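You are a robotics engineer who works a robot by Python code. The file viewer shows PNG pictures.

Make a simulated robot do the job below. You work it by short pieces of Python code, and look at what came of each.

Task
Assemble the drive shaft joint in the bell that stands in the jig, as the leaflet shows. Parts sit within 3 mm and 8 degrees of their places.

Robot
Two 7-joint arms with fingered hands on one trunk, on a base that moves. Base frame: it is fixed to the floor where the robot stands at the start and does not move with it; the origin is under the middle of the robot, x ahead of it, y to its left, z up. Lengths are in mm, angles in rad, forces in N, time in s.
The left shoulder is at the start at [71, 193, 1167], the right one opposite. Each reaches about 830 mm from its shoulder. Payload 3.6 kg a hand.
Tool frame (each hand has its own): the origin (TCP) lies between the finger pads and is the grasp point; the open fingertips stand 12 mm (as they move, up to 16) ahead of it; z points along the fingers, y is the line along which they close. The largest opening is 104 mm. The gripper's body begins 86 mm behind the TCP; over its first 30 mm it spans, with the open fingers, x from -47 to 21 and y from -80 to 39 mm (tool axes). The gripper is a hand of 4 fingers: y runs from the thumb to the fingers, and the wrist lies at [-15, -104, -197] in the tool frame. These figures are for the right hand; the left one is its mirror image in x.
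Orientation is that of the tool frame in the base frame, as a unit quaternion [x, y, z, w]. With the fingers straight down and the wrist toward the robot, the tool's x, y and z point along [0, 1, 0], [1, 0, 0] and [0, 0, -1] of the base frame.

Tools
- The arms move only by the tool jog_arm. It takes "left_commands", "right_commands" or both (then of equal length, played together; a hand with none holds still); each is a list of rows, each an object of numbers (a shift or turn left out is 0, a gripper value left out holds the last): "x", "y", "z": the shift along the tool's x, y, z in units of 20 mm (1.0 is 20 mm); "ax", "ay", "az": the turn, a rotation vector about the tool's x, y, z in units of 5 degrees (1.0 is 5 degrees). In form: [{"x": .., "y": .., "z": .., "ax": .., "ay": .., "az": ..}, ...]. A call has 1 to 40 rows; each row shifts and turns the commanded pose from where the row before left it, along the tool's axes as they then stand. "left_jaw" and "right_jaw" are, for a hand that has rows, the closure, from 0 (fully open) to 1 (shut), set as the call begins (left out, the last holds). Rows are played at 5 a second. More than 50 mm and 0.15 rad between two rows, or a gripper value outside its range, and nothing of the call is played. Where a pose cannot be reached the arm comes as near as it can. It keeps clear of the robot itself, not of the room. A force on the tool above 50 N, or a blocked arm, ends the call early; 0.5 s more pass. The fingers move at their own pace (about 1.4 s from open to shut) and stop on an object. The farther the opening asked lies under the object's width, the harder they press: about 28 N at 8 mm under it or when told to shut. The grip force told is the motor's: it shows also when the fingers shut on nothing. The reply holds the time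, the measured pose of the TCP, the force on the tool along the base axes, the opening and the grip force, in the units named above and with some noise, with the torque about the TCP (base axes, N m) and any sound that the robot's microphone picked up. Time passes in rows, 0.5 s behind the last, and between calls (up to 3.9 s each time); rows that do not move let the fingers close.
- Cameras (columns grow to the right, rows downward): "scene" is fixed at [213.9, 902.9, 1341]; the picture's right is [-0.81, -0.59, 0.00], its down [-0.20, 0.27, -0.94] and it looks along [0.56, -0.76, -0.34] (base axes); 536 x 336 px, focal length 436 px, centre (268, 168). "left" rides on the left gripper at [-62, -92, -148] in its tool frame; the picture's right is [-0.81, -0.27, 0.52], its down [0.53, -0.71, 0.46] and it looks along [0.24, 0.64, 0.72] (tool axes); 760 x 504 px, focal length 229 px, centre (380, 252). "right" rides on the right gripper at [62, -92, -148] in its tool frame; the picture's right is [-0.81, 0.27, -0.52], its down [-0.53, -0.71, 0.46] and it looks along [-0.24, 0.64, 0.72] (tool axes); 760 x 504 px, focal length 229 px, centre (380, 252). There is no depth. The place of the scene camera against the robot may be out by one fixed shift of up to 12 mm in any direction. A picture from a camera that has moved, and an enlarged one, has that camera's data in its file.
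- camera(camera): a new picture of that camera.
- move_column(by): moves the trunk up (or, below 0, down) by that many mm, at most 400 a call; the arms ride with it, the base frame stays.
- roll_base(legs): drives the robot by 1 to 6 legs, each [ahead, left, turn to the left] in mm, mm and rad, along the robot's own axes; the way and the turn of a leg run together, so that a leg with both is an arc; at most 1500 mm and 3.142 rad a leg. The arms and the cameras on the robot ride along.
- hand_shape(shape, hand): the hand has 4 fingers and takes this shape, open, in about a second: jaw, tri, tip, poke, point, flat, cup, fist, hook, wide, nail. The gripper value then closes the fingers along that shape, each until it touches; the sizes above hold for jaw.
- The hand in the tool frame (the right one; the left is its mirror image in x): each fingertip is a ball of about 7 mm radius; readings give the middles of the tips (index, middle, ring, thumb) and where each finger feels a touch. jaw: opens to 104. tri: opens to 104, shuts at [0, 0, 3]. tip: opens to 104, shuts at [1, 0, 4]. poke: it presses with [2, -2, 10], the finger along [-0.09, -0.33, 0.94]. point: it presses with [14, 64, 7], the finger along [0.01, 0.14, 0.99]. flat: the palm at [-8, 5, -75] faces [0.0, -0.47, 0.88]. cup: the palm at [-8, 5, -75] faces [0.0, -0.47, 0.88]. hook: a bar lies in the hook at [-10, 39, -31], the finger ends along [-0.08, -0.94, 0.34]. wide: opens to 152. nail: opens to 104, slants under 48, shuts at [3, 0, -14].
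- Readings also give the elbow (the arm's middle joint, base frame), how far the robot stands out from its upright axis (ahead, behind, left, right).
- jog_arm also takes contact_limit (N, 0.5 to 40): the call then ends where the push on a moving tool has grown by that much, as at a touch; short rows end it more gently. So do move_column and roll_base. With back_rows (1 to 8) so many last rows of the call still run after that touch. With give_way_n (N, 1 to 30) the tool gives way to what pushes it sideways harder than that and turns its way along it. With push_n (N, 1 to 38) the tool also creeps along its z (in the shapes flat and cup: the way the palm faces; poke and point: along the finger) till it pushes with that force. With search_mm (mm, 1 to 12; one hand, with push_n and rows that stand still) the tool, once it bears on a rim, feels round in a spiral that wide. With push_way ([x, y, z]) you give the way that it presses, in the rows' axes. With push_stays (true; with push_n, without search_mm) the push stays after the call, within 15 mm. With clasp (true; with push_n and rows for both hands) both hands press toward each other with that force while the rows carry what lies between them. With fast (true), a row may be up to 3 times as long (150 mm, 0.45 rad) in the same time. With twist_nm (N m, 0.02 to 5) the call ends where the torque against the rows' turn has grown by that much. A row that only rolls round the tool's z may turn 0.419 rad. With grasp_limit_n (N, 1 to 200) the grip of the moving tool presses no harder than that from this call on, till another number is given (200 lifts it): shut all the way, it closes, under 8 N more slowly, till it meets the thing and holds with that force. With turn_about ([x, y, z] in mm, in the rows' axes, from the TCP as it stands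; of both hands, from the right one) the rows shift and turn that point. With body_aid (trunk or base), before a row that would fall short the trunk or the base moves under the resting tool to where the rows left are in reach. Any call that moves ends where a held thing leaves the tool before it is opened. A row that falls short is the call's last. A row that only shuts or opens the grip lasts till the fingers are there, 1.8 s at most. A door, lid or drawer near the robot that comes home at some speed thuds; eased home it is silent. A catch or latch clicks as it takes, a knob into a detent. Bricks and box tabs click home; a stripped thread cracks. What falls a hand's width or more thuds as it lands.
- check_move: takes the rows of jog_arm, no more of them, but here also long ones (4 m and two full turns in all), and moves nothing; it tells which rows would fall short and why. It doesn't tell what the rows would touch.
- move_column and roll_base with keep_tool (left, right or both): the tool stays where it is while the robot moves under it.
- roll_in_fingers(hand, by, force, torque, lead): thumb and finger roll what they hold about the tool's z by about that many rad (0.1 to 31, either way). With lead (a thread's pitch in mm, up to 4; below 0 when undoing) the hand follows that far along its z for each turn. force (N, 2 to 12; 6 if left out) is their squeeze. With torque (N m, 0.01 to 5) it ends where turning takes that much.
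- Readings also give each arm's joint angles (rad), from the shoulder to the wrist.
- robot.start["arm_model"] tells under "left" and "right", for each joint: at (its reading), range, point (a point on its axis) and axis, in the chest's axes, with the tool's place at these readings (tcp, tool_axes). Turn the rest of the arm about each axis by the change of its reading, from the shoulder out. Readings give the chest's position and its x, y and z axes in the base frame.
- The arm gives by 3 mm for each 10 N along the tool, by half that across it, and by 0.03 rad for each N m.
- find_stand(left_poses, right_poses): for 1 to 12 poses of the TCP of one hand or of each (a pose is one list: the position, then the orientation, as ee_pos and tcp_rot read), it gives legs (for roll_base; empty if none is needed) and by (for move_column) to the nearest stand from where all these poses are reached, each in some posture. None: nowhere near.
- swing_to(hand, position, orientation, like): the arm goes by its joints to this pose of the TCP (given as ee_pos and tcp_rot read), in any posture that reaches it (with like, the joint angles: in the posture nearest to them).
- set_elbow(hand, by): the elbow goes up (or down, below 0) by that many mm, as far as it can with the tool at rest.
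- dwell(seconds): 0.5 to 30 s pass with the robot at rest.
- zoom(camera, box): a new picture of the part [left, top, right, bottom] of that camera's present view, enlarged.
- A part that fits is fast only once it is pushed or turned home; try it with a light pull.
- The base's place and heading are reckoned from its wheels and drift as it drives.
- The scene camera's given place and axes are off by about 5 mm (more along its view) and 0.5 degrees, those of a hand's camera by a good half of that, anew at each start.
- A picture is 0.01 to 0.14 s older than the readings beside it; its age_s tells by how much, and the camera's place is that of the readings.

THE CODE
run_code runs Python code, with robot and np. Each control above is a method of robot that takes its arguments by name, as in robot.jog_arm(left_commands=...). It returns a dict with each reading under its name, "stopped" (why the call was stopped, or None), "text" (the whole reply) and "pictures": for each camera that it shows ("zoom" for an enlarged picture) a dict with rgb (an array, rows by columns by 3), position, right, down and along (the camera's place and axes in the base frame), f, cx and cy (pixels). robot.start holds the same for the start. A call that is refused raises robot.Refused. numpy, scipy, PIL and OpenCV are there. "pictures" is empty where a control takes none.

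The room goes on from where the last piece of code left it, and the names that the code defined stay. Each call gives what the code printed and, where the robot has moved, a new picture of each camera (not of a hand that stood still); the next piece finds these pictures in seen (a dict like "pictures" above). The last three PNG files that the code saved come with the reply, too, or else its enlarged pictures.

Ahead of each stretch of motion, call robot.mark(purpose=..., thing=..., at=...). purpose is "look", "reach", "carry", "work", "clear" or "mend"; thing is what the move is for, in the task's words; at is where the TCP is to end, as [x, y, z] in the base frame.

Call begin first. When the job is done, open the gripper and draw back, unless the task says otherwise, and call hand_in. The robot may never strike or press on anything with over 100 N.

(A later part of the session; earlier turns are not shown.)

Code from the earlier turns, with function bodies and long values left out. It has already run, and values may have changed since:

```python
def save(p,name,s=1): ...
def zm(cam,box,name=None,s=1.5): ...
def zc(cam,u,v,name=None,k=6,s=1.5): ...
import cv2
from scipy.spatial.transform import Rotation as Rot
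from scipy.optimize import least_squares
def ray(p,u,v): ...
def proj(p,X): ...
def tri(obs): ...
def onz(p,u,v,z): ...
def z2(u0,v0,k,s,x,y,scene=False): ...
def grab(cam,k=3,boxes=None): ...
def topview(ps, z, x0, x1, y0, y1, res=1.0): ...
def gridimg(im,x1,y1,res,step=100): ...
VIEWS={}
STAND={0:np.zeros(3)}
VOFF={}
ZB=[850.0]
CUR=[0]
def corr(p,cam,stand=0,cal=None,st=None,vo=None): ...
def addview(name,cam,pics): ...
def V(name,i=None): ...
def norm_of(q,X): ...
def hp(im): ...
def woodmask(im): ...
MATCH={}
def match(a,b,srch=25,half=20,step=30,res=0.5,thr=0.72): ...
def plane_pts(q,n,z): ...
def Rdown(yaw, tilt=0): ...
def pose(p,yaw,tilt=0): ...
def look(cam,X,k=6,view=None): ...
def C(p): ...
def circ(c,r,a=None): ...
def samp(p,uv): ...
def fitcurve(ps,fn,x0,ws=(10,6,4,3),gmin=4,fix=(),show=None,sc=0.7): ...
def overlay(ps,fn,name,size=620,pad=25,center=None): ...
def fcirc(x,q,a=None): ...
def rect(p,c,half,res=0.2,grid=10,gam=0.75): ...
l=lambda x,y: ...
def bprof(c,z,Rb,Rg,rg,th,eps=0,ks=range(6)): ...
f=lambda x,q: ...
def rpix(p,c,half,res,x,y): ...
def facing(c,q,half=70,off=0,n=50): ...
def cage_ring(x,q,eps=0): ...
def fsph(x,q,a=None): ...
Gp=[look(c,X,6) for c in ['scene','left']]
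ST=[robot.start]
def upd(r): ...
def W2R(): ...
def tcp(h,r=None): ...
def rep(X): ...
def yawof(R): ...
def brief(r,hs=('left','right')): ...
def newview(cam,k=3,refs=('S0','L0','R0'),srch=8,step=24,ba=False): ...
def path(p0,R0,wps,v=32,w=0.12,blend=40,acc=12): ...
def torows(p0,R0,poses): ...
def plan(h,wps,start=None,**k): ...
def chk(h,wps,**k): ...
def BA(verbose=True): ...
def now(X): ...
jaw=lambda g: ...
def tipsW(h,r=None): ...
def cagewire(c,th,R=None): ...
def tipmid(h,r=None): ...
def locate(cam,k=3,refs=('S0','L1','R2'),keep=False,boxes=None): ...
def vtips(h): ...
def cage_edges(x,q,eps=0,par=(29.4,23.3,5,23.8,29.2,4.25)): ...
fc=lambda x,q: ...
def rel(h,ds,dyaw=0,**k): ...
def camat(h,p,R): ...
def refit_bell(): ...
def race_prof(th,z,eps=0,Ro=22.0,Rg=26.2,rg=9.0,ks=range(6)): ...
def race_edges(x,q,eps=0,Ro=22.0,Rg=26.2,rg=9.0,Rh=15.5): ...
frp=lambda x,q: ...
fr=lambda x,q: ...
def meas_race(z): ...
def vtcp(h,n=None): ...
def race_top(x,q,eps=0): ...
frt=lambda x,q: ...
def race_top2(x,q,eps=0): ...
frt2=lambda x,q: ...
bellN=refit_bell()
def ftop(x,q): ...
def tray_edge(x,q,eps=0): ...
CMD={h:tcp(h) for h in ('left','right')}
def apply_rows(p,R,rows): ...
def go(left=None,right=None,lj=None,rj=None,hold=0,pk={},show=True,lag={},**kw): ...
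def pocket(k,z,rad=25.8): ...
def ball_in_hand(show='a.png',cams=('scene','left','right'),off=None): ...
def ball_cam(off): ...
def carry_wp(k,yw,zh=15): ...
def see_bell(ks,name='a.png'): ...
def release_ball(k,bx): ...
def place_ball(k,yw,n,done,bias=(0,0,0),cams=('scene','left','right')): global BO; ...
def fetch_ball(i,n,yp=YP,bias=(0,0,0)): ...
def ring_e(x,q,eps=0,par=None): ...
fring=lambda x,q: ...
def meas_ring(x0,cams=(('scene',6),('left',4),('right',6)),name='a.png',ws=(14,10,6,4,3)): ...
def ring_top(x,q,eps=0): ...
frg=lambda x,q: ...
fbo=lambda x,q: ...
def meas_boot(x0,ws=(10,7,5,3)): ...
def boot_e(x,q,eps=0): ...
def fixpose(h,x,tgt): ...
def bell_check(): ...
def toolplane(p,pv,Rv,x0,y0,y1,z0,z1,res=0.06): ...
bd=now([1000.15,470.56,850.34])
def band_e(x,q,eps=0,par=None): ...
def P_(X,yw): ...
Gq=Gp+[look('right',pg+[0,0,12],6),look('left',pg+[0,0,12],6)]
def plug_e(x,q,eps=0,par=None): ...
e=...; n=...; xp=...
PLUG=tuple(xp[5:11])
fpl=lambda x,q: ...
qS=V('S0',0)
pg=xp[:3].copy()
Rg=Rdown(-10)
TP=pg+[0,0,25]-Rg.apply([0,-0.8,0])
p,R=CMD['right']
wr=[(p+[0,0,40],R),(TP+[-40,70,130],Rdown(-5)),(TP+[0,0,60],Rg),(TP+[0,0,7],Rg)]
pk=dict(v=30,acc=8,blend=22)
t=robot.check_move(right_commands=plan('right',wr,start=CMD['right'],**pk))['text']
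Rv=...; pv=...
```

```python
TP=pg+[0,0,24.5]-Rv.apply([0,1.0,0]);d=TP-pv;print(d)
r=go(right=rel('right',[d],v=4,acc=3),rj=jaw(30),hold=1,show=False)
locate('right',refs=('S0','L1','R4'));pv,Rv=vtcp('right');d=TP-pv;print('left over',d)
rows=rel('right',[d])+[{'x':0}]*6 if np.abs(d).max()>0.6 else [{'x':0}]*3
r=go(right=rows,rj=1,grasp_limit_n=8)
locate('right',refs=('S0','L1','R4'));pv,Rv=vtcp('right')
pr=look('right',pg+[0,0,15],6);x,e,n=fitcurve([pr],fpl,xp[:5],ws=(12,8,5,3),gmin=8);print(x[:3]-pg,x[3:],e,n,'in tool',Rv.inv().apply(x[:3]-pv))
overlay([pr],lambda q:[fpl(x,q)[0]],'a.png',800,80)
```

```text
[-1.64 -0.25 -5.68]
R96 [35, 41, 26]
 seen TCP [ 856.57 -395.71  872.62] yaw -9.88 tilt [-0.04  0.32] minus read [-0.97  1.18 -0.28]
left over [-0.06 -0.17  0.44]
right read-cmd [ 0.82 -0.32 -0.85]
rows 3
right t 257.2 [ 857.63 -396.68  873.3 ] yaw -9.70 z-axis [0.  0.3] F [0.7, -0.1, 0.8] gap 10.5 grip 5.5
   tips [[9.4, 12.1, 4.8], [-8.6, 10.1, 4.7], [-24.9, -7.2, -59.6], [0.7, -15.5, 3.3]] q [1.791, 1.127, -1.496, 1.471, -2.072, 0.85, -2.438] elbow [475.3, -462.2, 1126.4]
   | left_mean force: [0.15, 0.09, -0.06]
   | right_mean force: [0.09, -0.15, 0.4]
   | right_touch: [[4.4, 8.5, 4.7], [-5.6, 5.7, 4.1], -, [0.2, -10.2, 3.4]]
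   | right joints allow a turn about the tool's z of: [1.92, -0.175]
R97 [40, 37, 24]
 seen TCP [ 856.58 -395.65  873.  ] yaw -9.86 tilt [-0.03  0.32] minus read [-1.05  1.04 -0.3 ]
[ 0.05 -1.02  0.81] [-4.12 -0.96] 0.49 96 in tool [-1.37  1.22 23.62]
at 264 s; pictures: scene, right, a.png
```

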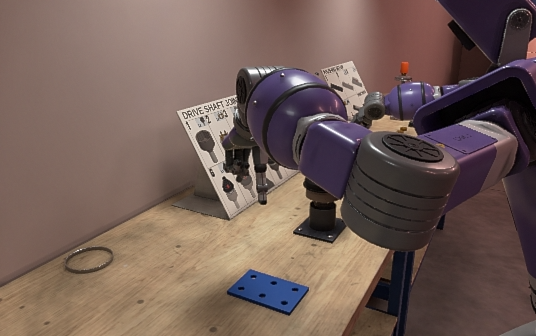

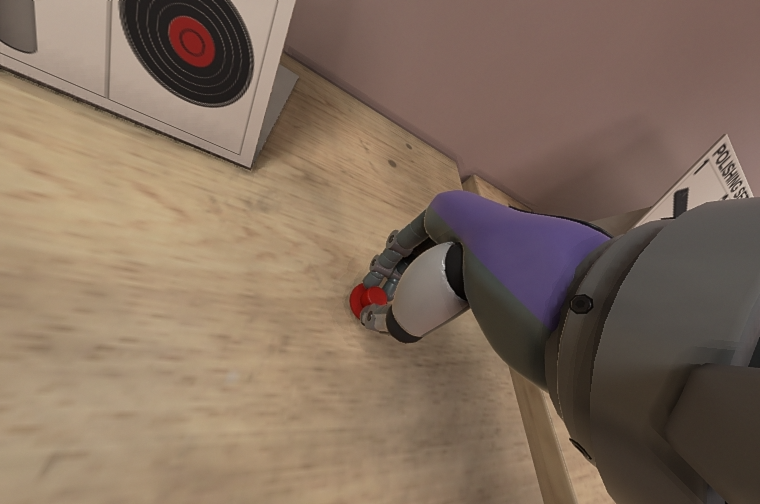

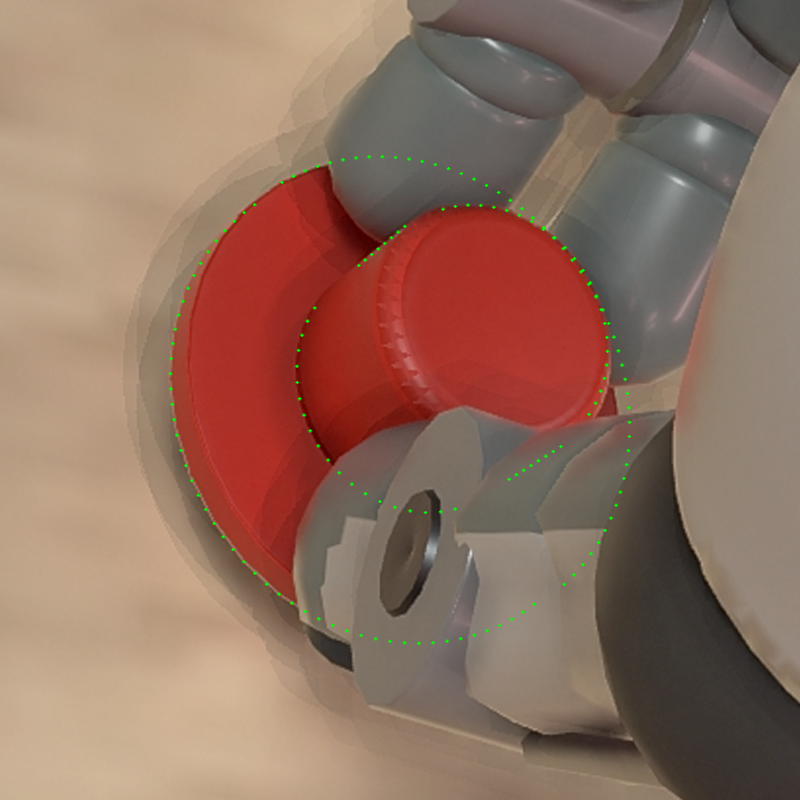

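```python
from PIL import Image
for c in ['scene','left','right']:
    r=robot.camera(camera=c);im=r['pictures'][c]['rgb']
    im=cv2.resize(im,None,fx=2 if c=='scene' else 1.5,fy=2 if c=='scene' else 1.5,interpolation=cv2.INTER_CUBIC)
    save(im,c+'.png')
print(r['text'])
print({k:v for k,v in ST[0].items() if k not in ('pictures','text')})
```

```text
taken
{'stopped': None, 'time_s': 257.2, 'left_ee_pos': [694.2, 310.6, 1040.9], 'left_tcp_rot': [0.867, 0.498, -0.004, -0.002], 'left_ft_force': [-0.9, 0.4, 0.0], 'left_torque': [-0.01, 0.01, 0.01], 'left_finger_gap': 97.4, 'left_grasp_force': 0.1, 'left_shape': 'tip', 'left_fingertips': [[0.4, 58.3, 1.2], [9.3, -3.6, -47.5], [24.9, -7.1, -55.4], [-0.5, -58.9, 2.0]], 'left_joint angles': [-0.082, 1.602, 0.803, 2.096, 1.691, -1.115, 0.037], 'left_elbow': [356.3, 501.0, 1179.1], 'right_ee_pos': [858.7, -398.9, 873.3], 'right_tcp_rot': [0.765, 0.644, 0.002, -0.002], 'right_ft_force': [0.7, -0.1, 0.8], 'right_torque': [-0.01, -0.04, -0.02], 'right_finger_gap': 10.5, 'right_grasp_force': 5.5, 'right_shape': 'tri', 'right_fingertips': [[9.4, 12.1, 4.8], [-8.6, 10.1, 4.7], [-24.9, -7.2, -59.6], [0.7, -15.5, 3.3]], 'right_joint angles': [1.791, 1.127, -1.496, 1.471, -2.072, 0.85, -2.438], 'right_elbow': [475.3, -462.2, 1126.4], 'trunk travel left (down, up)': [-400.0, 136.0], 'robot x, y, heading': [251.0, -1.9, -0.006], 'stands out': [656.0, 260.0, 569.0, 530.0], 'chest position': [304.8, -1.6, 1176.8], 'chest axes': [[0.8807, -0.0026, -0.4736], [0.003, 1.0, 0.0], [0.4736, -0.0014, 0.8807]], 'arm_model': {'left': {'at': [0.43912, 2.01114, 0.66933, 2.06211, 1.83137, -1.34862, 0.74368], 'range': [[-1.15192, 2.96706], [-0.40143, 2.56563], [-2.56563, 2.56563], [0.03491, 2.51327], [-2.86234, 2.86234], [-2.00713, 2.00713], [-3.00197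, 3.00197]], 'point': [[20.0, 124.6, 0.0], [20.0, 192.6, 0.0], [3.0, 277.3, 36.1], [-22.8, 467.1, 144.9], [25.2, 425.9, 218.0], [123.3, 296.7, 327.7], [173.3, 296.7, 304.6]], 'axis': [[0.0, -1.0, 0.0], [0.9051, 0.0, 0.4251], [0.1812, -0.9046, -0.3858], [0.8632, 0.3342, -0.3783], [-0.501, 0.6599, -0.56], [-0.2828, -0.7363, -0.6147], [-0.9083, -0.0005, 0.4184]], 'slides': [False, False, False, False, False, False, False], 'tcp': [308.7, 281.8, 203.4], 'tool_axes': [[-0.0006, 1.0, -0.0003], [0.8807, 0.0007, 0.4736], [0.4736, 0.0, -0.8807]]}, 'right': {'at': [2.49966, 0.46321, -1.07442, 1.92196, -1.61862, 2.00992, -1.74097], 'range': [[-1.15192, 2.96706], [-0.40143, 2.56563], [-2.56563, 2.56563], [0.03491, 2.51327], [-2.86234, 2.86234], [-2.00713, 2.00713], [-3.00197, 3.00197]], 'point': [[20.0, -124.6, 0.0], [20.0, -192.6, 0.0], [70.1, -234.4, 67.1], [182.9, -309.1, 241.0], [166.4, -231.2, 295.9], [103.5, -56.4, 357.9], [153.4, -56.5, 334.9]], 'axis': [[0.0, -1.0, 0.0], [0.8009, 0.0, -0.5988], [0.5357, -0.4468, 0.7165], [-0.8317, -0.4261, 0.3561], [-0.3216, 0.8923, 0.3167], [-0.4124, 0.1691, -0.8952], [0.9082, -0.0006, -0.4185]], 'slides': [False, False, False, False, False, False, False], 'tcp': [288.8, -41.6, 233.6], 'tool_axes': [[0.0005, 1.0, -0.0004], [0.8808, -0.0002, 0.4735], [0.4735, -0.0006, -0.8808]]}}, "left joints allow a turn about the tool's z of": [2.967, -2.967], "right joints allow a turn about the tool's z of": [1.92, -0.175], 'left_mean force': [0.15, 0.09, -0.06], 'left_touch': [[-2.1, 27.2, 11.8], None, None, None], 'right_mean force': [0.09, -0.15, 0.4], 'right_touch': [[4.4, 8.5, 4.7], [-5.6, 5.7, 4.1], None, [0.2, -10.2, 3.4]], 'stopped in row 7 (left hand)': "the force on the tool changed by as much as was asked; the commanded pose now lies on the row's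 line, as far along as the tool got", 'stopped in row 5 (left hand)': "the force on the tool changed by as much as was asked; the commanded pose now lies on the row's line, as far along as the tool got", 'stopped in row 4 (left hand)': "the force on the tool changed by as much as was asked; the commanded pose now lies on the row's line, as far along as the tool got", 'stopped in row 3 (left hand)': "the force on the tool changed by as much as was asked; the commanded pose now lies on the row's line, as far along as the tool got", 'heard': 'snap', 'stopped in row 3 (right hand)': "the force on the tool changed by as much as was asked; the commanded pose now lies on the row's line, as far along as the tool got", 'stopped in row 6 (left hand)': "the force on the tool changed by as much as was asked; the commanded pose now lies on the row's line, as far along as the tool got", 'stopped in row 9 (right hand)': "the force on the tool changed by as much as was asked; the commanded pose now lies on the row's line, as far along as the tool got"}
at 268 s; pictures: scene.png, left.png, right.png
```

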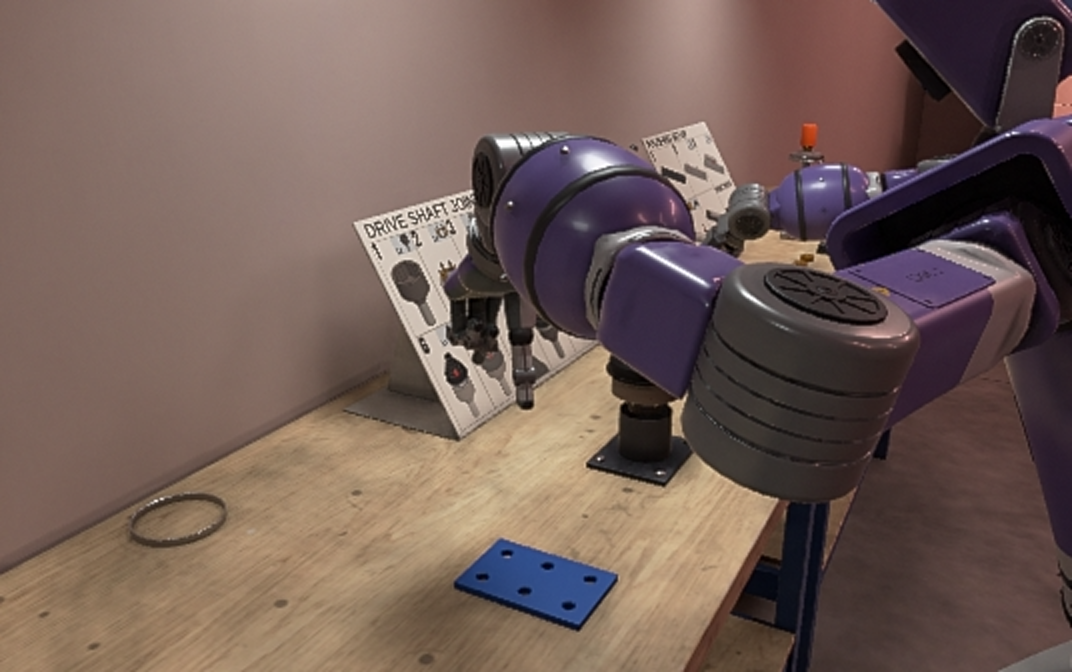

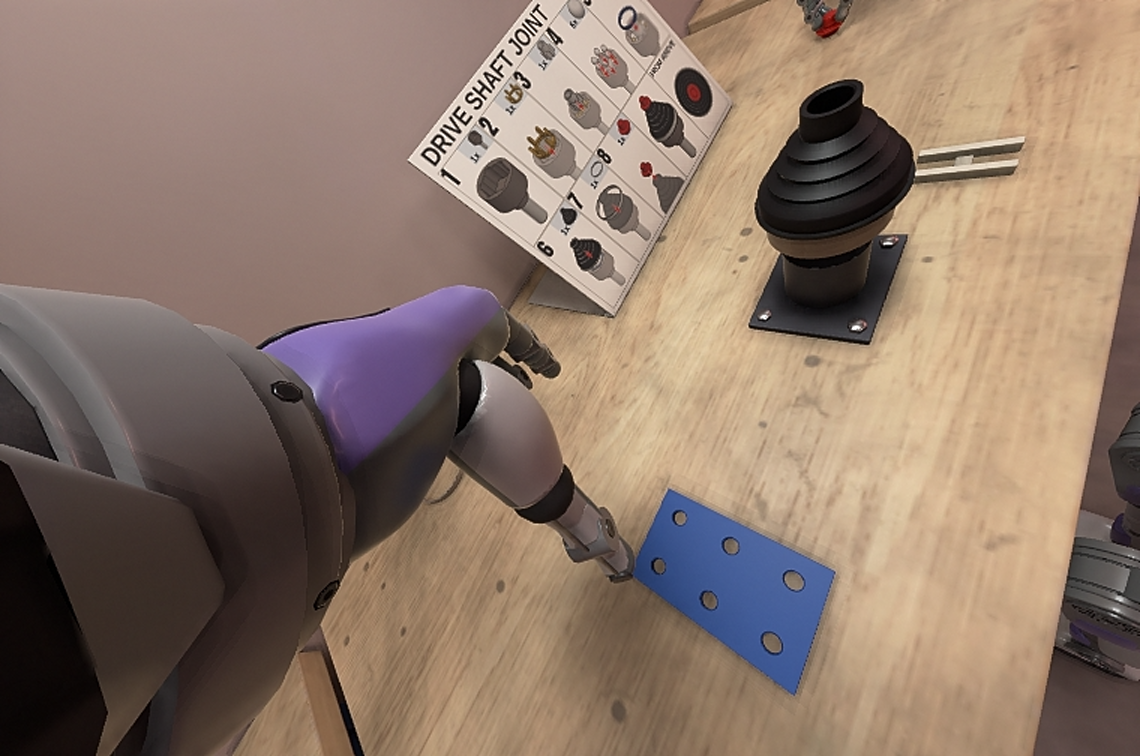

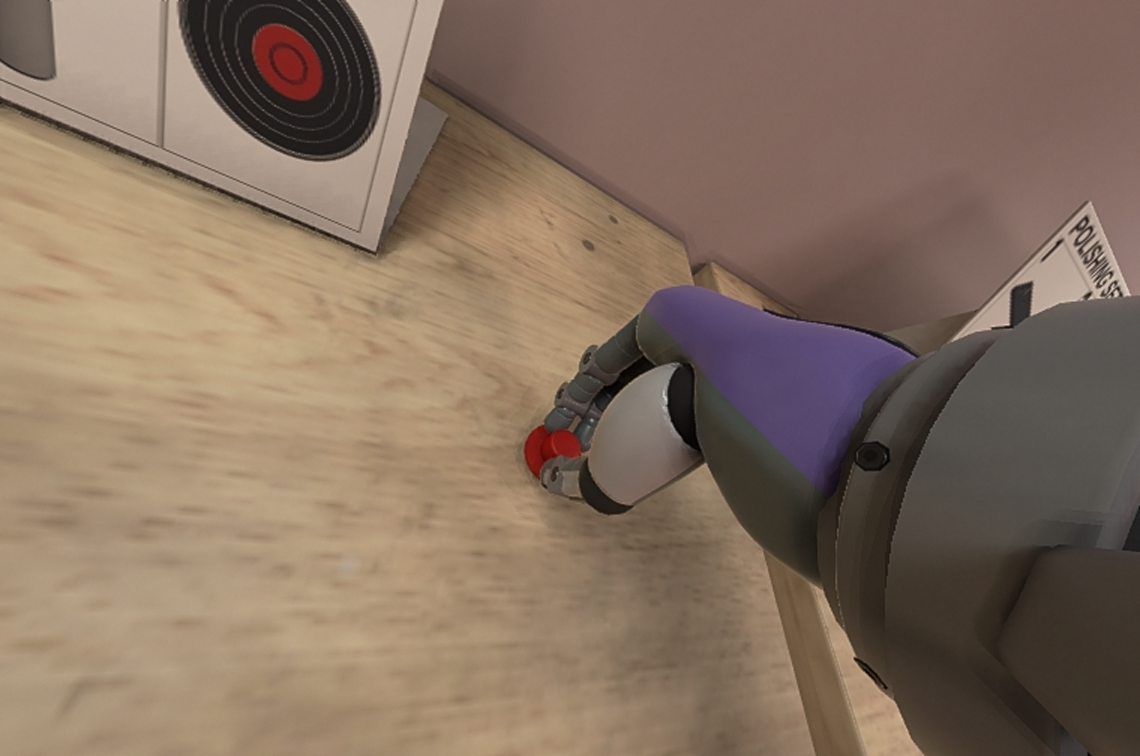

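```python
p=zm('left',[365,40,505,200])
save(cv2.resize(p['rgb'],None,fx=1.8,fy=1.8,interpolation=cv2.INTER_CUBIC),'a.png')
p=zc('right',130,40,None,3)
save(cv2.resize(p['rgb'],None,fx=1.5,fy=1.5,interpolation=cv2.INTER_CUBIC),'b.png')
```

```text
at 271 s; pictures: a.png, b.png
```

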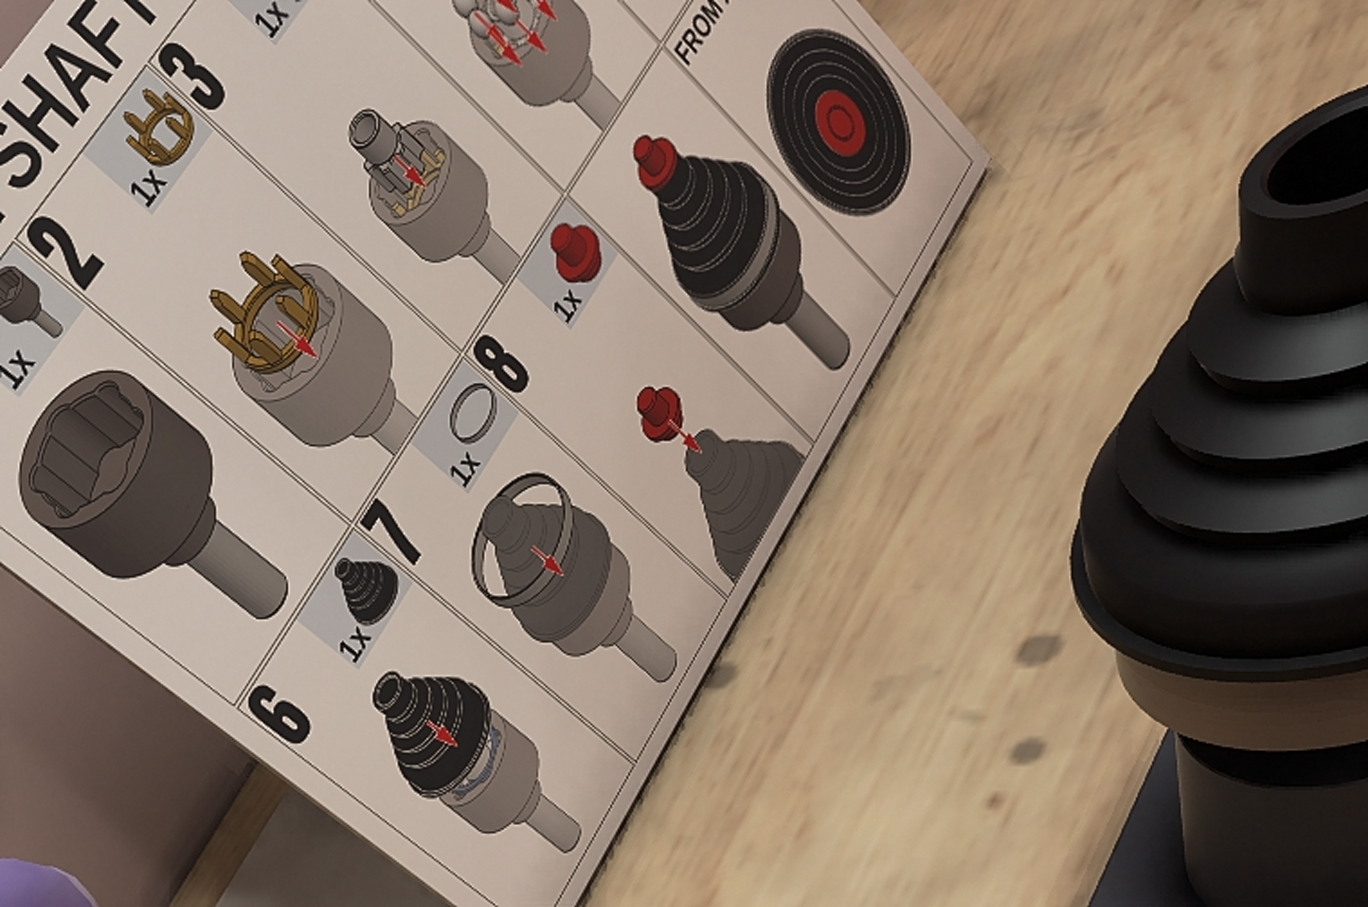

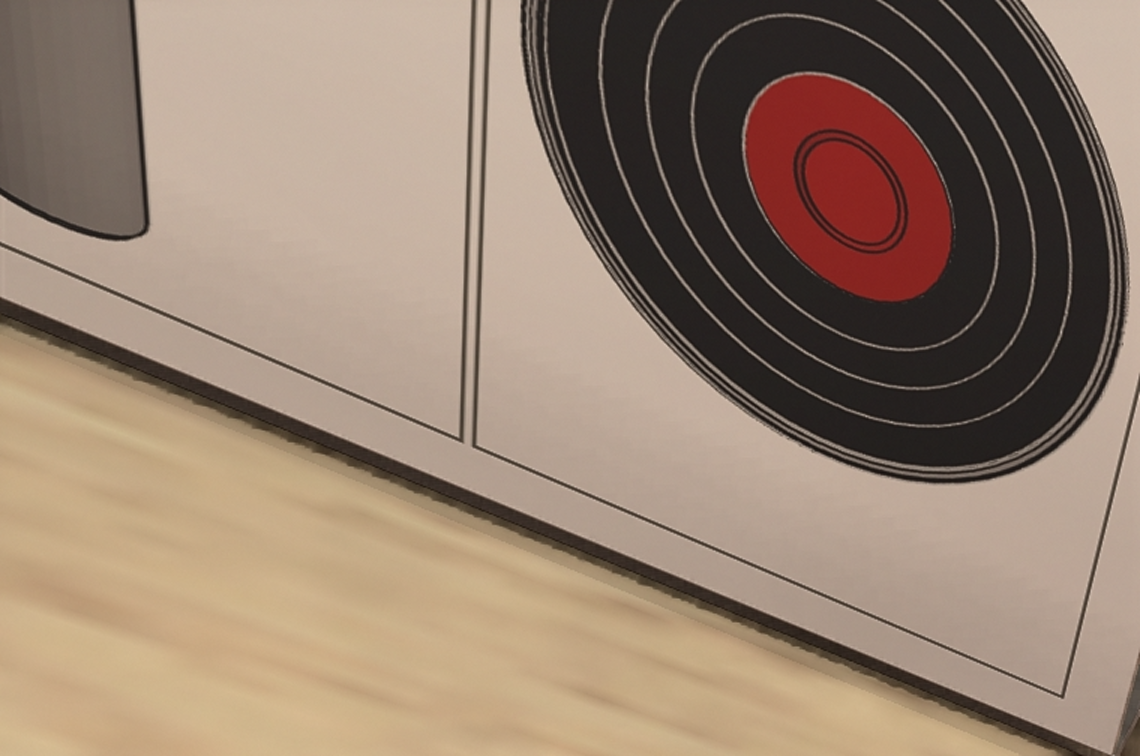

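```python
B0=np.array([1005.05,468.0,ZB[0]+11])
def short(t):
    return t.replace('\n',' ')[:260]
for d in ([60,120,0],[100,120,0],[80,160,0],[40,180,0]):
    d=np.array(d,float)
    for yw,yb in ((30,-20),(45,-30)):
        w=[(B0-d+[-15,-10,70],Rdown(yw)),(B0-d,Rdown(yw)),(B0-d+[-20,-10,100],Rdown(yw)),(bellN-d+[40,100,110],Rdown(yb)),(bellN-d+[0,0,90],Rdown(yb)),(bellN-d+[0,0,0],Rdown(yb))]
        t=robot.check_move(left_commands=plan('left',w,v=150,w=.5,acc=150,blend=0))['text']
        print(d[:2],yw,yb,short(t))
```

```text
[ 60. 120.] 30 -20 left hand would fall short: row 8, 9 (row 8: joint 2 at its end (1 is at the shoulder); short by 82.0 mm and 0.035 rad; another posture of the arm reaches the last pose; with body_aid the robot looks for a place from which the rows are in reach) left fingertip
[ 60. 120.] 45 -30 left hand would fall short: row 8, 9 (row 8: joint 2 at its end (1 is at the shoulder); short by 67.0 mm and 0.052 rad; another posture of the arm reaches the last pose; with body_aid the robot looks for a place from which the rows are in reach) left fingertip
[100. 120.] 30 -20 left hand would fall short: row 8, 9 (row 8: joint 2 at its end (1 is at the shoulder); short by 86.0 mm and 0.017 rad; another posture of the arm reaches the last pose; with body_aid the robot looks for a place from which the rows are in reach) left fingertip
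[100. 120.] 45 -30 left hand would fall short: row 8, 9 (row 8: joint 2 at its end (1 is at the shoulder); short by 72.0 mm and 0.052 rad; another posture of the arm reaches the last pose; with body_aid the robot looks for a place from which the rows are in reach) left fingertip
[ 80. 160.] 30 -20 left hand would fall short: row 7, 8, 9 (row 7: joint 2 at its end (1 is at the shoulder); short by 5.0 mm and 0.017 rad; another posture of the arm reaches the last pose; with body_aid the robot looks for a place from which the rows are in reach) left fingert
[ 80. 160.] 45 -30 left hand would fall short: row 8, 9 (row 8: joint 2 at its end (1 is at the shoulder); short by 114.0 mm and 0.087 rad; another posture of the arm reaches the last pose; with body_aid the robot looks for a place from which the rows are in reach) left fingerti
[ 40. 180.] 30 -20 left hand would fall short: row 7, 8, 9 (row 7: joint 2 at its end (1 is at the shoulder); short by 46.0 mm and 0.087 rad; another posture of the arm reaches the last pose; with body_aid the robot looks for a place from which the rows are in reach) left finger
[ 40. 180.] 45 -30 left hand would fall short: row 4, 8, 9 (row 4: joint 2 at its end (1 is at the shoulder); short by 10.0 mm and 0.017 rad; another posture of the arm reaches the last pose; with body_aid the robot looks for a place from which the rows are in reach) left finger
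at 275 s; pictures: scene
```

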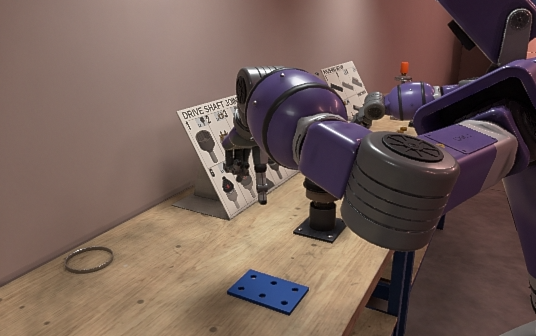

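```python
for d in ([60,60,0],[80,60,0],[60,100,0],[40,80,0]):
    d=np.array(d,float)
    for yw,yb in ((30,-50),(15,-55),(0,-60)):
        w=[(B0-d+[-15,-10,70],Rdown(yw)),(B0-d,Rdown(yw)),(B0-d+[-20,-10,100],Rdown(yw)),(bellN-d+[40,100,110],Rdown(yb)),(bellN-d+[0,0,90],Rdown(yb)),(bellN-d+[0,0,0],Rdown(yb))]
        rows=plan('left',w,v=150,w=.5,acc=150,blend=0)
        t=robot.check_move(left_commands=rows)['text']
        print(d[:2],yw,yb,len(rows),short(t)[:170])
```

```text
[60. 60.] 30 -50 9 every row is in reach left fingertips at the last pose, as now bent (base frame): [[660.0, -58.0, 971.0], [627.0, -4.0, 1020.0], [638.0, 8.0, 1028.0], [585.0, 32.0, 971.0
[60. 60.] 15 -55 8 every row is in reach left fingertips at the last pose, as now bent (base frame): [[656.0, -61.0, 971.0], [628.0, -5.0, 1020.0], [639.0, 7.0, 1028.0], [589.0, 35.0, 971.0
[60. 60.] 0 -60 8 every row is in reach left fingertips at the last pose, as now bent (base frame): [[652.0, -64.0, 971.0], [629.0, -5.0, 1020.0], [641.0, 5.0, 1028.0], [594.0, 38.0, 971.0
[80. 60.] 30 -50 9 every row is in reach left fingertips at the last pose, as now bent (base frame): [[640.0, -58.0, 971.0], [607.0, -4.0, 1020.0], [618.0, 8.0, 1028.0], [565.0, 32.0, 971.0
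[80. 60.] 15 -55 8 every row is in reach left fingertips at the last pose, as now bent (base frame): [[636.0, -61.0, 970.0], [608.0, -5.0, 1019.0], [619.0, 7.0, 1027.0], [569.0, 35.0, 970.0
[80. 60.] 0 -60 8 every row is in reach left fingertips at the last pose, as now bent (base frame): [[632.0, -64.0, 971.0], [609.0, -5.0, 1020.0], [621.0, 5.0, 1028.0], [574.0, 38.0, 971.0
[ 60. 100.] 30 -50 9 left hand would fall short: row 8, 9 (row 8: joint 2 at its end (1 is at the shoulder); short by 12.0 mm and 0.0 rad; another posture of the arm reaches the last pose; wi
[ 60. 100.] 15 -55 8 left hand would fall short: row 7, 8 (row 7: joint 2 at its end (1 is at the shoulder); short by 8.0 mm and 0.0 rad; another posture of the arm reaches the last pose; wit
[ 60. 100.] 0 -60 8 left hand would fall short: row 7, 8 (row 7: joint 2 at its end (1 is at the shoulder); short by 4.0 mm and 0.0 rad; another posture of the arm reaches the last pose; wit
[40. 80.] 30 -50 9 every row is in reach left fingertips at the last pose, as now bent (base frame): [[680.0, -78.0, 971.0], [647.0, -24.0, 1020.0], [658.0, -12.0, 1028.0], [605.0, 12.0, 97
[40. 80.] 15 -55 8 every row is in reach left fingertips at the last pose, as now bent (base frame): [[676.0, -81.0, 971.0], [648.0, -25.0, 1020.0], [660.0, -13.0, 1028.0], [609.0, 15.0, 97
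[40. 80.] 0 -60 8 every row is in reach left fingertips at the last pose, as now bent (base frame): [[672.0, -84.0, 971.0], [649.0, -25.0, 1020.0], [661.0, -15.0, 1028.0], [614.0, 18.0, 97
at 281 s; pictures: scene
```

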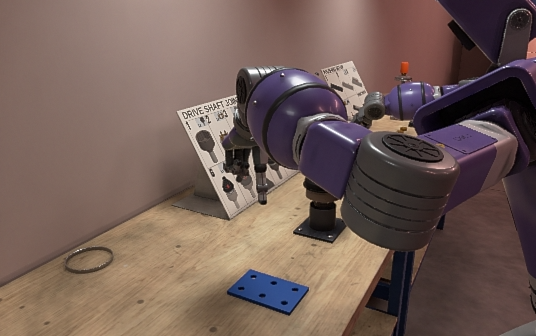

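```python
d=np.array([60,60,0.])
WR=np.array([685,-140,1075.])
p,R=CMD['right']
for yr in (25,35):
    w=[(p+[-3,0,50],R),(WR-d,Rdown(yr)),(bellN-d+[0,0,100],Rdown(yr)),(bellN-d+[0,0,70],Rdown(yr))]
    rows=plan('right',w,v=150,w=.5,acc=150,blend=0)
    print(yr,len(rows),short(robot.check_move(right_commands=rows)['text']))
for d in ([60,60,0],[45,45,0],[70,75,0]):
    d=np.array(d,float);yw,yb=45,-52
    w=[(B0-d+[-25,-15,70],Rdown(yw)),(B0-d,Rdown(yw)),(B0-d+[-20,-10,80],Rdown(yw)),(np.array([760,330,1050])-d,Rdown(-10)),(bellN-d+[0,0,95],Rdown(yb)),(bellN-d+[0,0,0],Rdown(yb))]
    rows=plan('left',w,v=150,w=.5,acc=150,blend=0)
    print(d[:2],len(rows),short(robot.check_move(left_commands=rows)['text'])[:200])
q=V('S0',0)
for uv in ((230,219),(173,205),(195,187),(0,287)):
    print(uv,plane_pts(q,np.array([[(uv[0]-268)/436.5,(uv[1]-168)/436.5]]),ZB[0]))
```

```text
25 5 every row is in reach right fingertips at the last pose, as now bent (base frame): [[630.0, 1.0, 1039.0], [636.0, -15.0, 1039.0], [629.0, -36.0, 1108.0], [610.0, -18.0, 1040.0]]
35 5 every row is in reach right fingertips at the last pose, as now bent (base frame): [[627.0, 2.0, 1039.0], [637.0, -13.0, 1039.0], [634.0, -35.0, 1108.0], [611.0, -20.0, 1040.0]]
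[60. 60.] 9 every row is in reach left fingertips at the last pose, as now bent (base frame): [[659.0, -59.0, 971.0], [628.0, -5.0, 1020.0], [639.0, 8.0, 1028.0], [587.0, 33.0, 971.0]]
[45. 45.] 9 every row is in reach left fingertips at the last pose, as now bent (base frame): [[674.0, -44.0, 971.0], [643.0, 10.0, 1020.0], [653.0, 23.0, 1028.0], [602.0, 48.0, 971.0]]
[70. 75.] 9 every row is in reach left fingertips at the last pose, as now bent (base frame): [[649.0, -74.0, 971.0], [618.0, -20.0, 1020.0], [628.0, -7.0, 1028.0], [577.0, 18.0, 971.0]]
(230, 219) [[897.11 140.36 848.56]]
(173, 205) [[1080.42  166.13  848.56]]
(195, 187) [[1126.16   36.31  848.56]]
(0, 287) [[1061.45  623.07  848.56]]
at 285 s; pictures: scene
```

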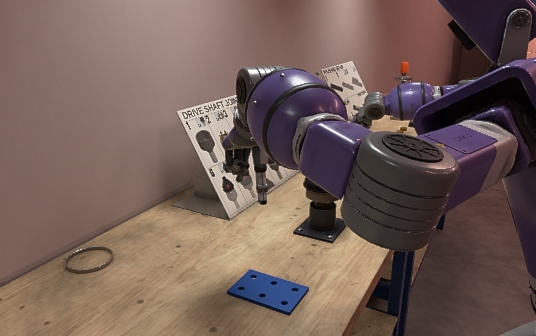

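```python
d=np.array([60,60,0.])
p,R=CMD['right']
robot.mark(purpose='carry',thing='red plug',at=rep(WR-d))
r=go(right=[(p+[-4,0,60],R),(WR-d,Rdown(25))],pk=dict(v=28,acc=7,blend=40,w=.12))
print(r['right_touch'])
```

```text
right read-cmd [-0.17  0.94 -1.2 ]
rows 18
right t 289.3 [ 624.83 -199.06 1073.8 ] yaw 25.12 z-axis [-0.1 -0.1] F [0.3, 0.9, -0.5] gap 10.5 grip 5.4
   tips [[8.7, 10.3, 3.6], [-8.6, 10.1, 4.7], [-25.4, -5.0, -65.8], [0.4, -15.6, 2.8]] q [2.086, 1.4, -1.141, 2.496, -1.607, 1.339, -2.44] elbow [397.5, -500.7, 1187.2]
   | right_touch: [[6.1, 7.6, 4.2], [-4.6, 5.7, 3.9], -, [-0.5, -10.3, 2.7]]
   | right joints allow a turn about the tool's z of: [0.0, -0.349]
[[6.1, 7.6, 4.2], [-4.6, 5.7, 3.9], None, [-0.5, -10.3, 2.7]]
at 290 s; pictures: scene, right
```

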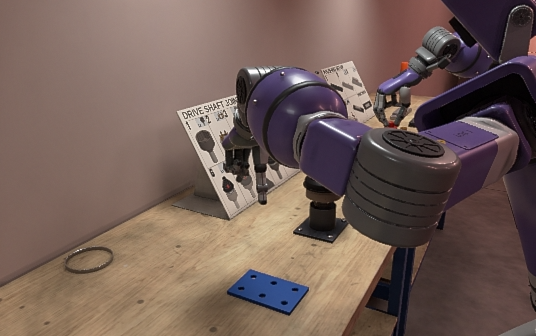

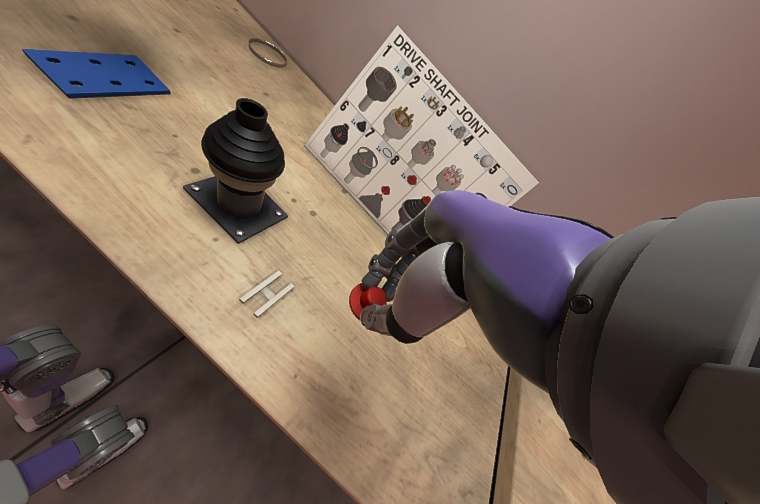

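```python
robot.mark(purpose='reach',thing='clamp band',at=rep(B0))
r=upd(robot.hand_shape(shape='jaw',hand='left'));brief(r,['left'])
r=upd(robot.roll_base(legs=[[60,60,0]],contact_limit=None) if False else robot.roll_base(legs=[[60,60,0]]));brief(r)
print(r['robot x, y, heading'])
```

```text
left t 291.2 [ 691.69  312.48 1040.8 ] yaw -30.04 z-axis [-0.6 -0.2] F [-0.1, 0.8, -0.7] gap 100.3 grip 0.1
   tips [[-5.6, 56.7, 3.0], [11.5, 52.3, 3.6], [30.2, 54.5, 0.9], [-0.5, -58.9, 2.0]] q [-0.093, 1.602, 0.791, 2.096, 1.684, -1.101, 0.037] elbow [358.5, 504.7, 1183.7]
   | right_touch: [[5.8, 7.3, 3.3], [-4.1, 6.2, 3.7], -, [0.9, -10.2, 3.3]]
left t 292.7 [ 751.87  373.   1039.7 ] yaw -30.30 z-axis [-0.6 -0.2] F [0.1, -0.6, 0.2] gap 102.7 grip 0.1
   tips [[-5.6, 56.7, 3.0], [10.3, 59.4, 3.5], [26.9, 59.4, 0.3], [-0.5, -58.9, 2.0]] q [-0.093, 1.602, 0.791, 2.096, 1.684, -1.101, 0.037] elbow [415.7, 561.0, 1183.8]
right t 292.7 [ 684.51 -139.54 1074.8 ] yaw 25.02 z-axis [0. 0.] F [-0.4, 0.6, 0.6] gap 10.4 grip 5.8
   tips [[8.7, 10.3, 3.6], [-8.6, 10.1, 4.7], [-25.4, -5.0, -65.8], [0.4, -15.6, 2.8]] q [2.086, 1.4, -1.141, 2.496, -1.607, 1.337, -2.44] elbow [459.3, -437.8, 1182.3]
   | right_touch: [[5.5, 7.4, 3.9], [-5.7, 6.4, 3.8], -, [0.5, -9.8, 4.9]]
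[312.2, 60.9, -0.005]
at 293 s; pictures: scene, right, left
```

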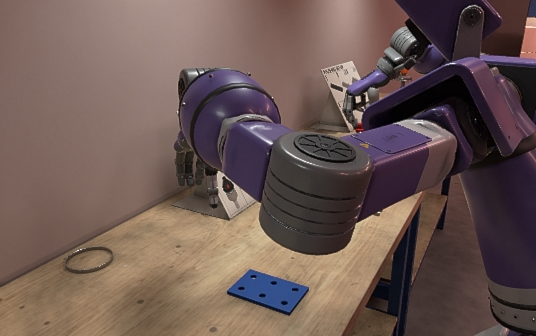

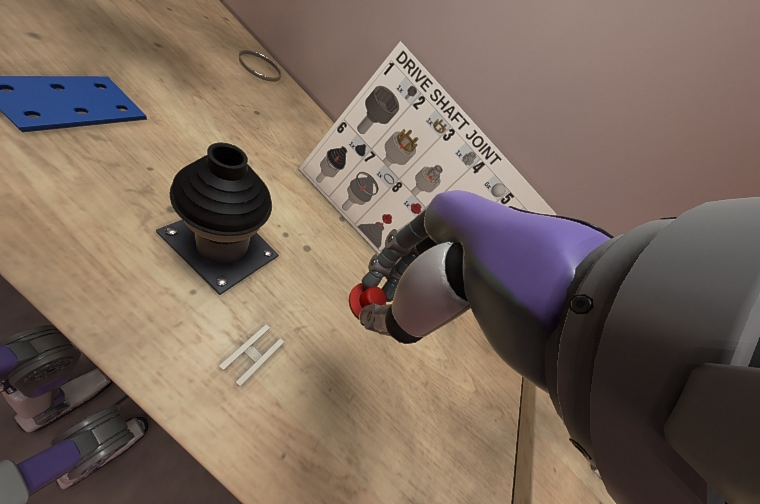

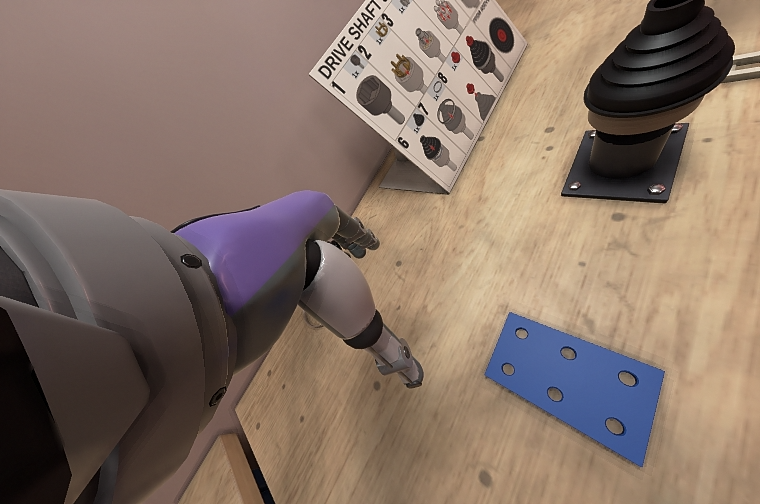

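```python
CUR[0]=2;STAND[2]=STAND[1].copy()
refsL=('S0','L1','R2','L92');refsR=('S0','L1','R4')
nl=newview('left',3,refsL,srch=9,step=22);nr=newview('right',3,refsR,srch=9,step=22)
def res(x):
    r=[]
    for n,cam,refs,vo in ((nl,'left',refsL,x[3:9]),(nr,'right',refsR,x[9:15])):
        q=corr(VIEWS[n]['pics'][0],cam,st=x[:3],vo=vo);r.append(vo/np.array([.15,.15,.15,.8,.8,.8]))
        for b in refs:
            m=MATCH[(n,b)]
            if len(m):
                e=((plane_pts(q,m[:,:2],ZB[0])-plane_pts(V(b,0),m[:,2:],ZB[0]))[:,:2]/np.array([.15,.3])).ravel();r.append(np.sign(e)*np.sqrt(np.log1p(e*e)))
    return np.concatenate(r)
s=least_squares(res,np.r_[STAND[2],np.zeros(12)]);print(s.x,np.median(abs(s.fun)))
STAND[2]=s.x[:3].copy();VOFF[nl]=s.x[3:9].copy();VOFF[nr]=s.x[9:15].copy()
for h in ('left','right'):
    CMD[h]=tcp(h);p1,R1=vtcp(h);print(h,p1,'yaw',yawof(R1),'minus read',p1-tcp(h)[0])
x=meas_boot([*(bellN-[0,0,12]),0,0])
```

```text
L98 [250, 253, 245, 0]
R99 [385, 233, 292]
[-1.47  0.08  0.14  0.01 -0.02  0.01 -0.27  1.13  1.27  0.14 -0.01 -0.11  0.31  0.91 -0.61] 0.13508382124412077
left [ 751.16  372.45 1039.01] yaw -30.12982907231023 minus read [-0.93 -0.52 -0.69]
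right [ 683.69 -140.07 1073.76] yaw 25.04752376488344 minus read [-1.29 -0.47 -1.04]
boot [  0.44  -0.09 -12.03] tilt [ 0.08 -0.04] 0.03 381
at 293 s; pictures: a.png
```

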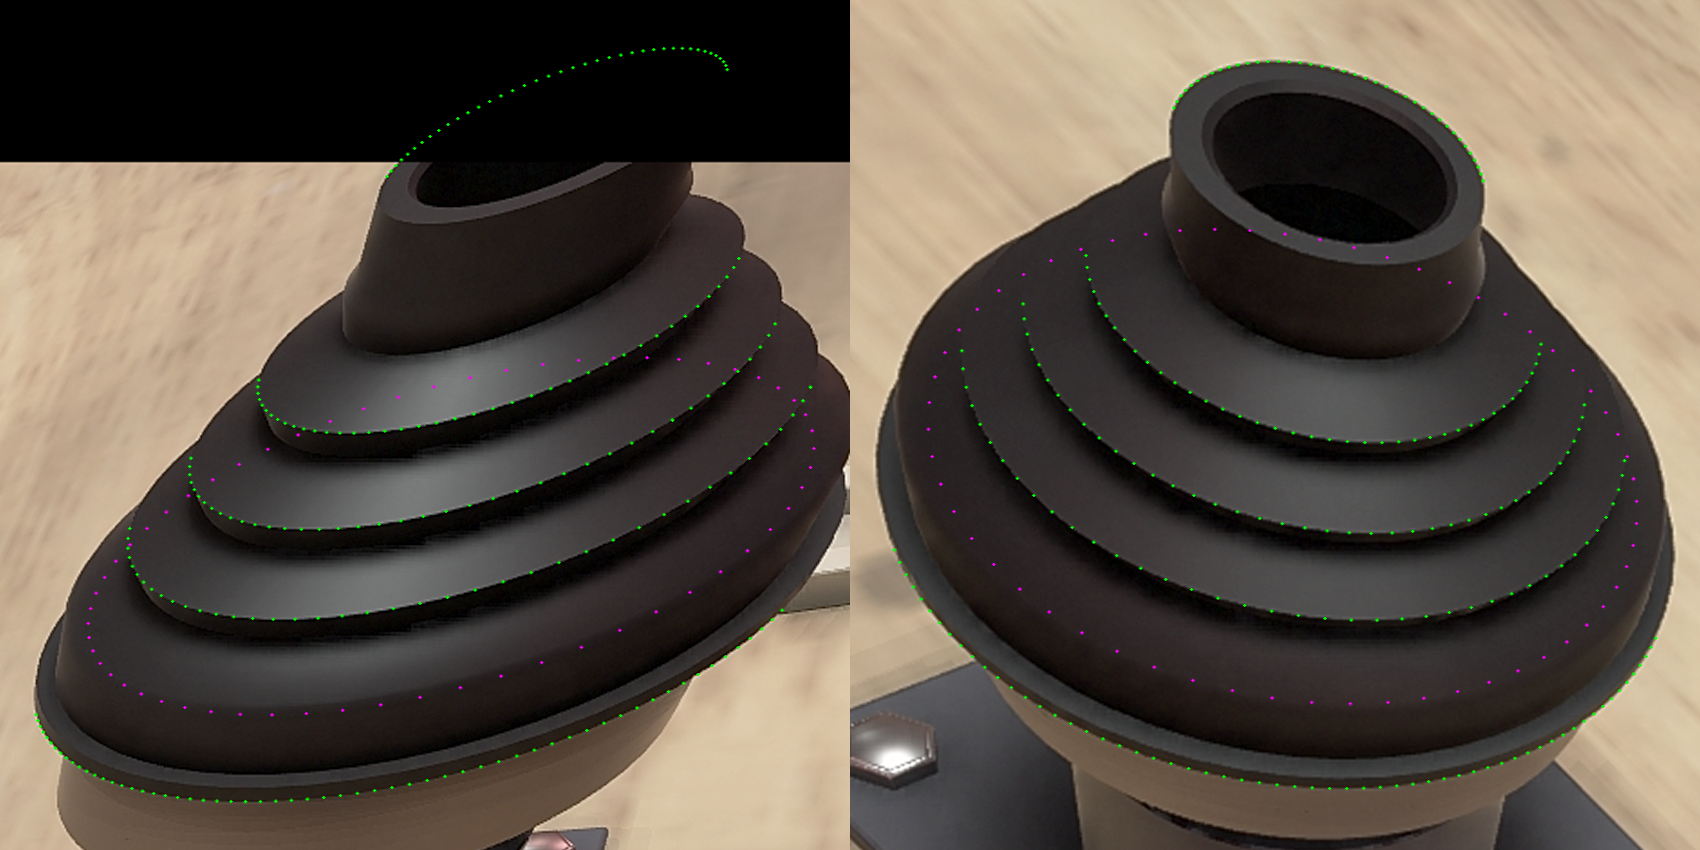

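```python
Rb=Rdown(45)
G0=B0-Rb.apply([4,-0.5,0])
robot.mark(purpose='reach',thing='clamp band',at=rep(G0))
r=go(left=[(G0+[-30,-12,70],Rb),(G0+[-3,-1,28],Rb)],pk=dict(v=28,acc=7,blend=30,w=.12),lj=0)
n=locate('left',refs=('S0','L1','L98'))
```

```text
left read-cmd [-0.86 -0.72 -0.36]
rows 17
left t 296.4 [1004.36  463.81  887.2 ] yaw 45.37 z-axis [-0.1 -0.1] F [-0.4, -0.7, 0.0] gap 102.7 grip 0.1
   tips [[-5.6, 56.7, 3.0], [10.3, 59.4, 3.5], [26.9, 59.4, 0.3], [-0.5, -58.9, 2.0]] q [-0.93, 2.552, 0.778, 0.894, 1.466, -0.836, 1.307] elbow [654.2, 404.9, 1195.5]
   | right_touch: [[5.6, 7.2, 3.9], [-5.0, 5.7, 3.9], -, [-0.4, -9.9, 3.4]]
   | left joints allow a turn about the tool's z of: [1.047, -0.175]
L100 [54, 32, 30]
 seen TCP [1003.43  462.14  887.4 ] yaw 45.33 tilt [-0.2  -0.19] minus read [-0.93 -1.67  0.2 ]
at 296 s; pictures: scene, left, 1436_zoom.png, 1437_zoom.png, 1438_zoom.png
```

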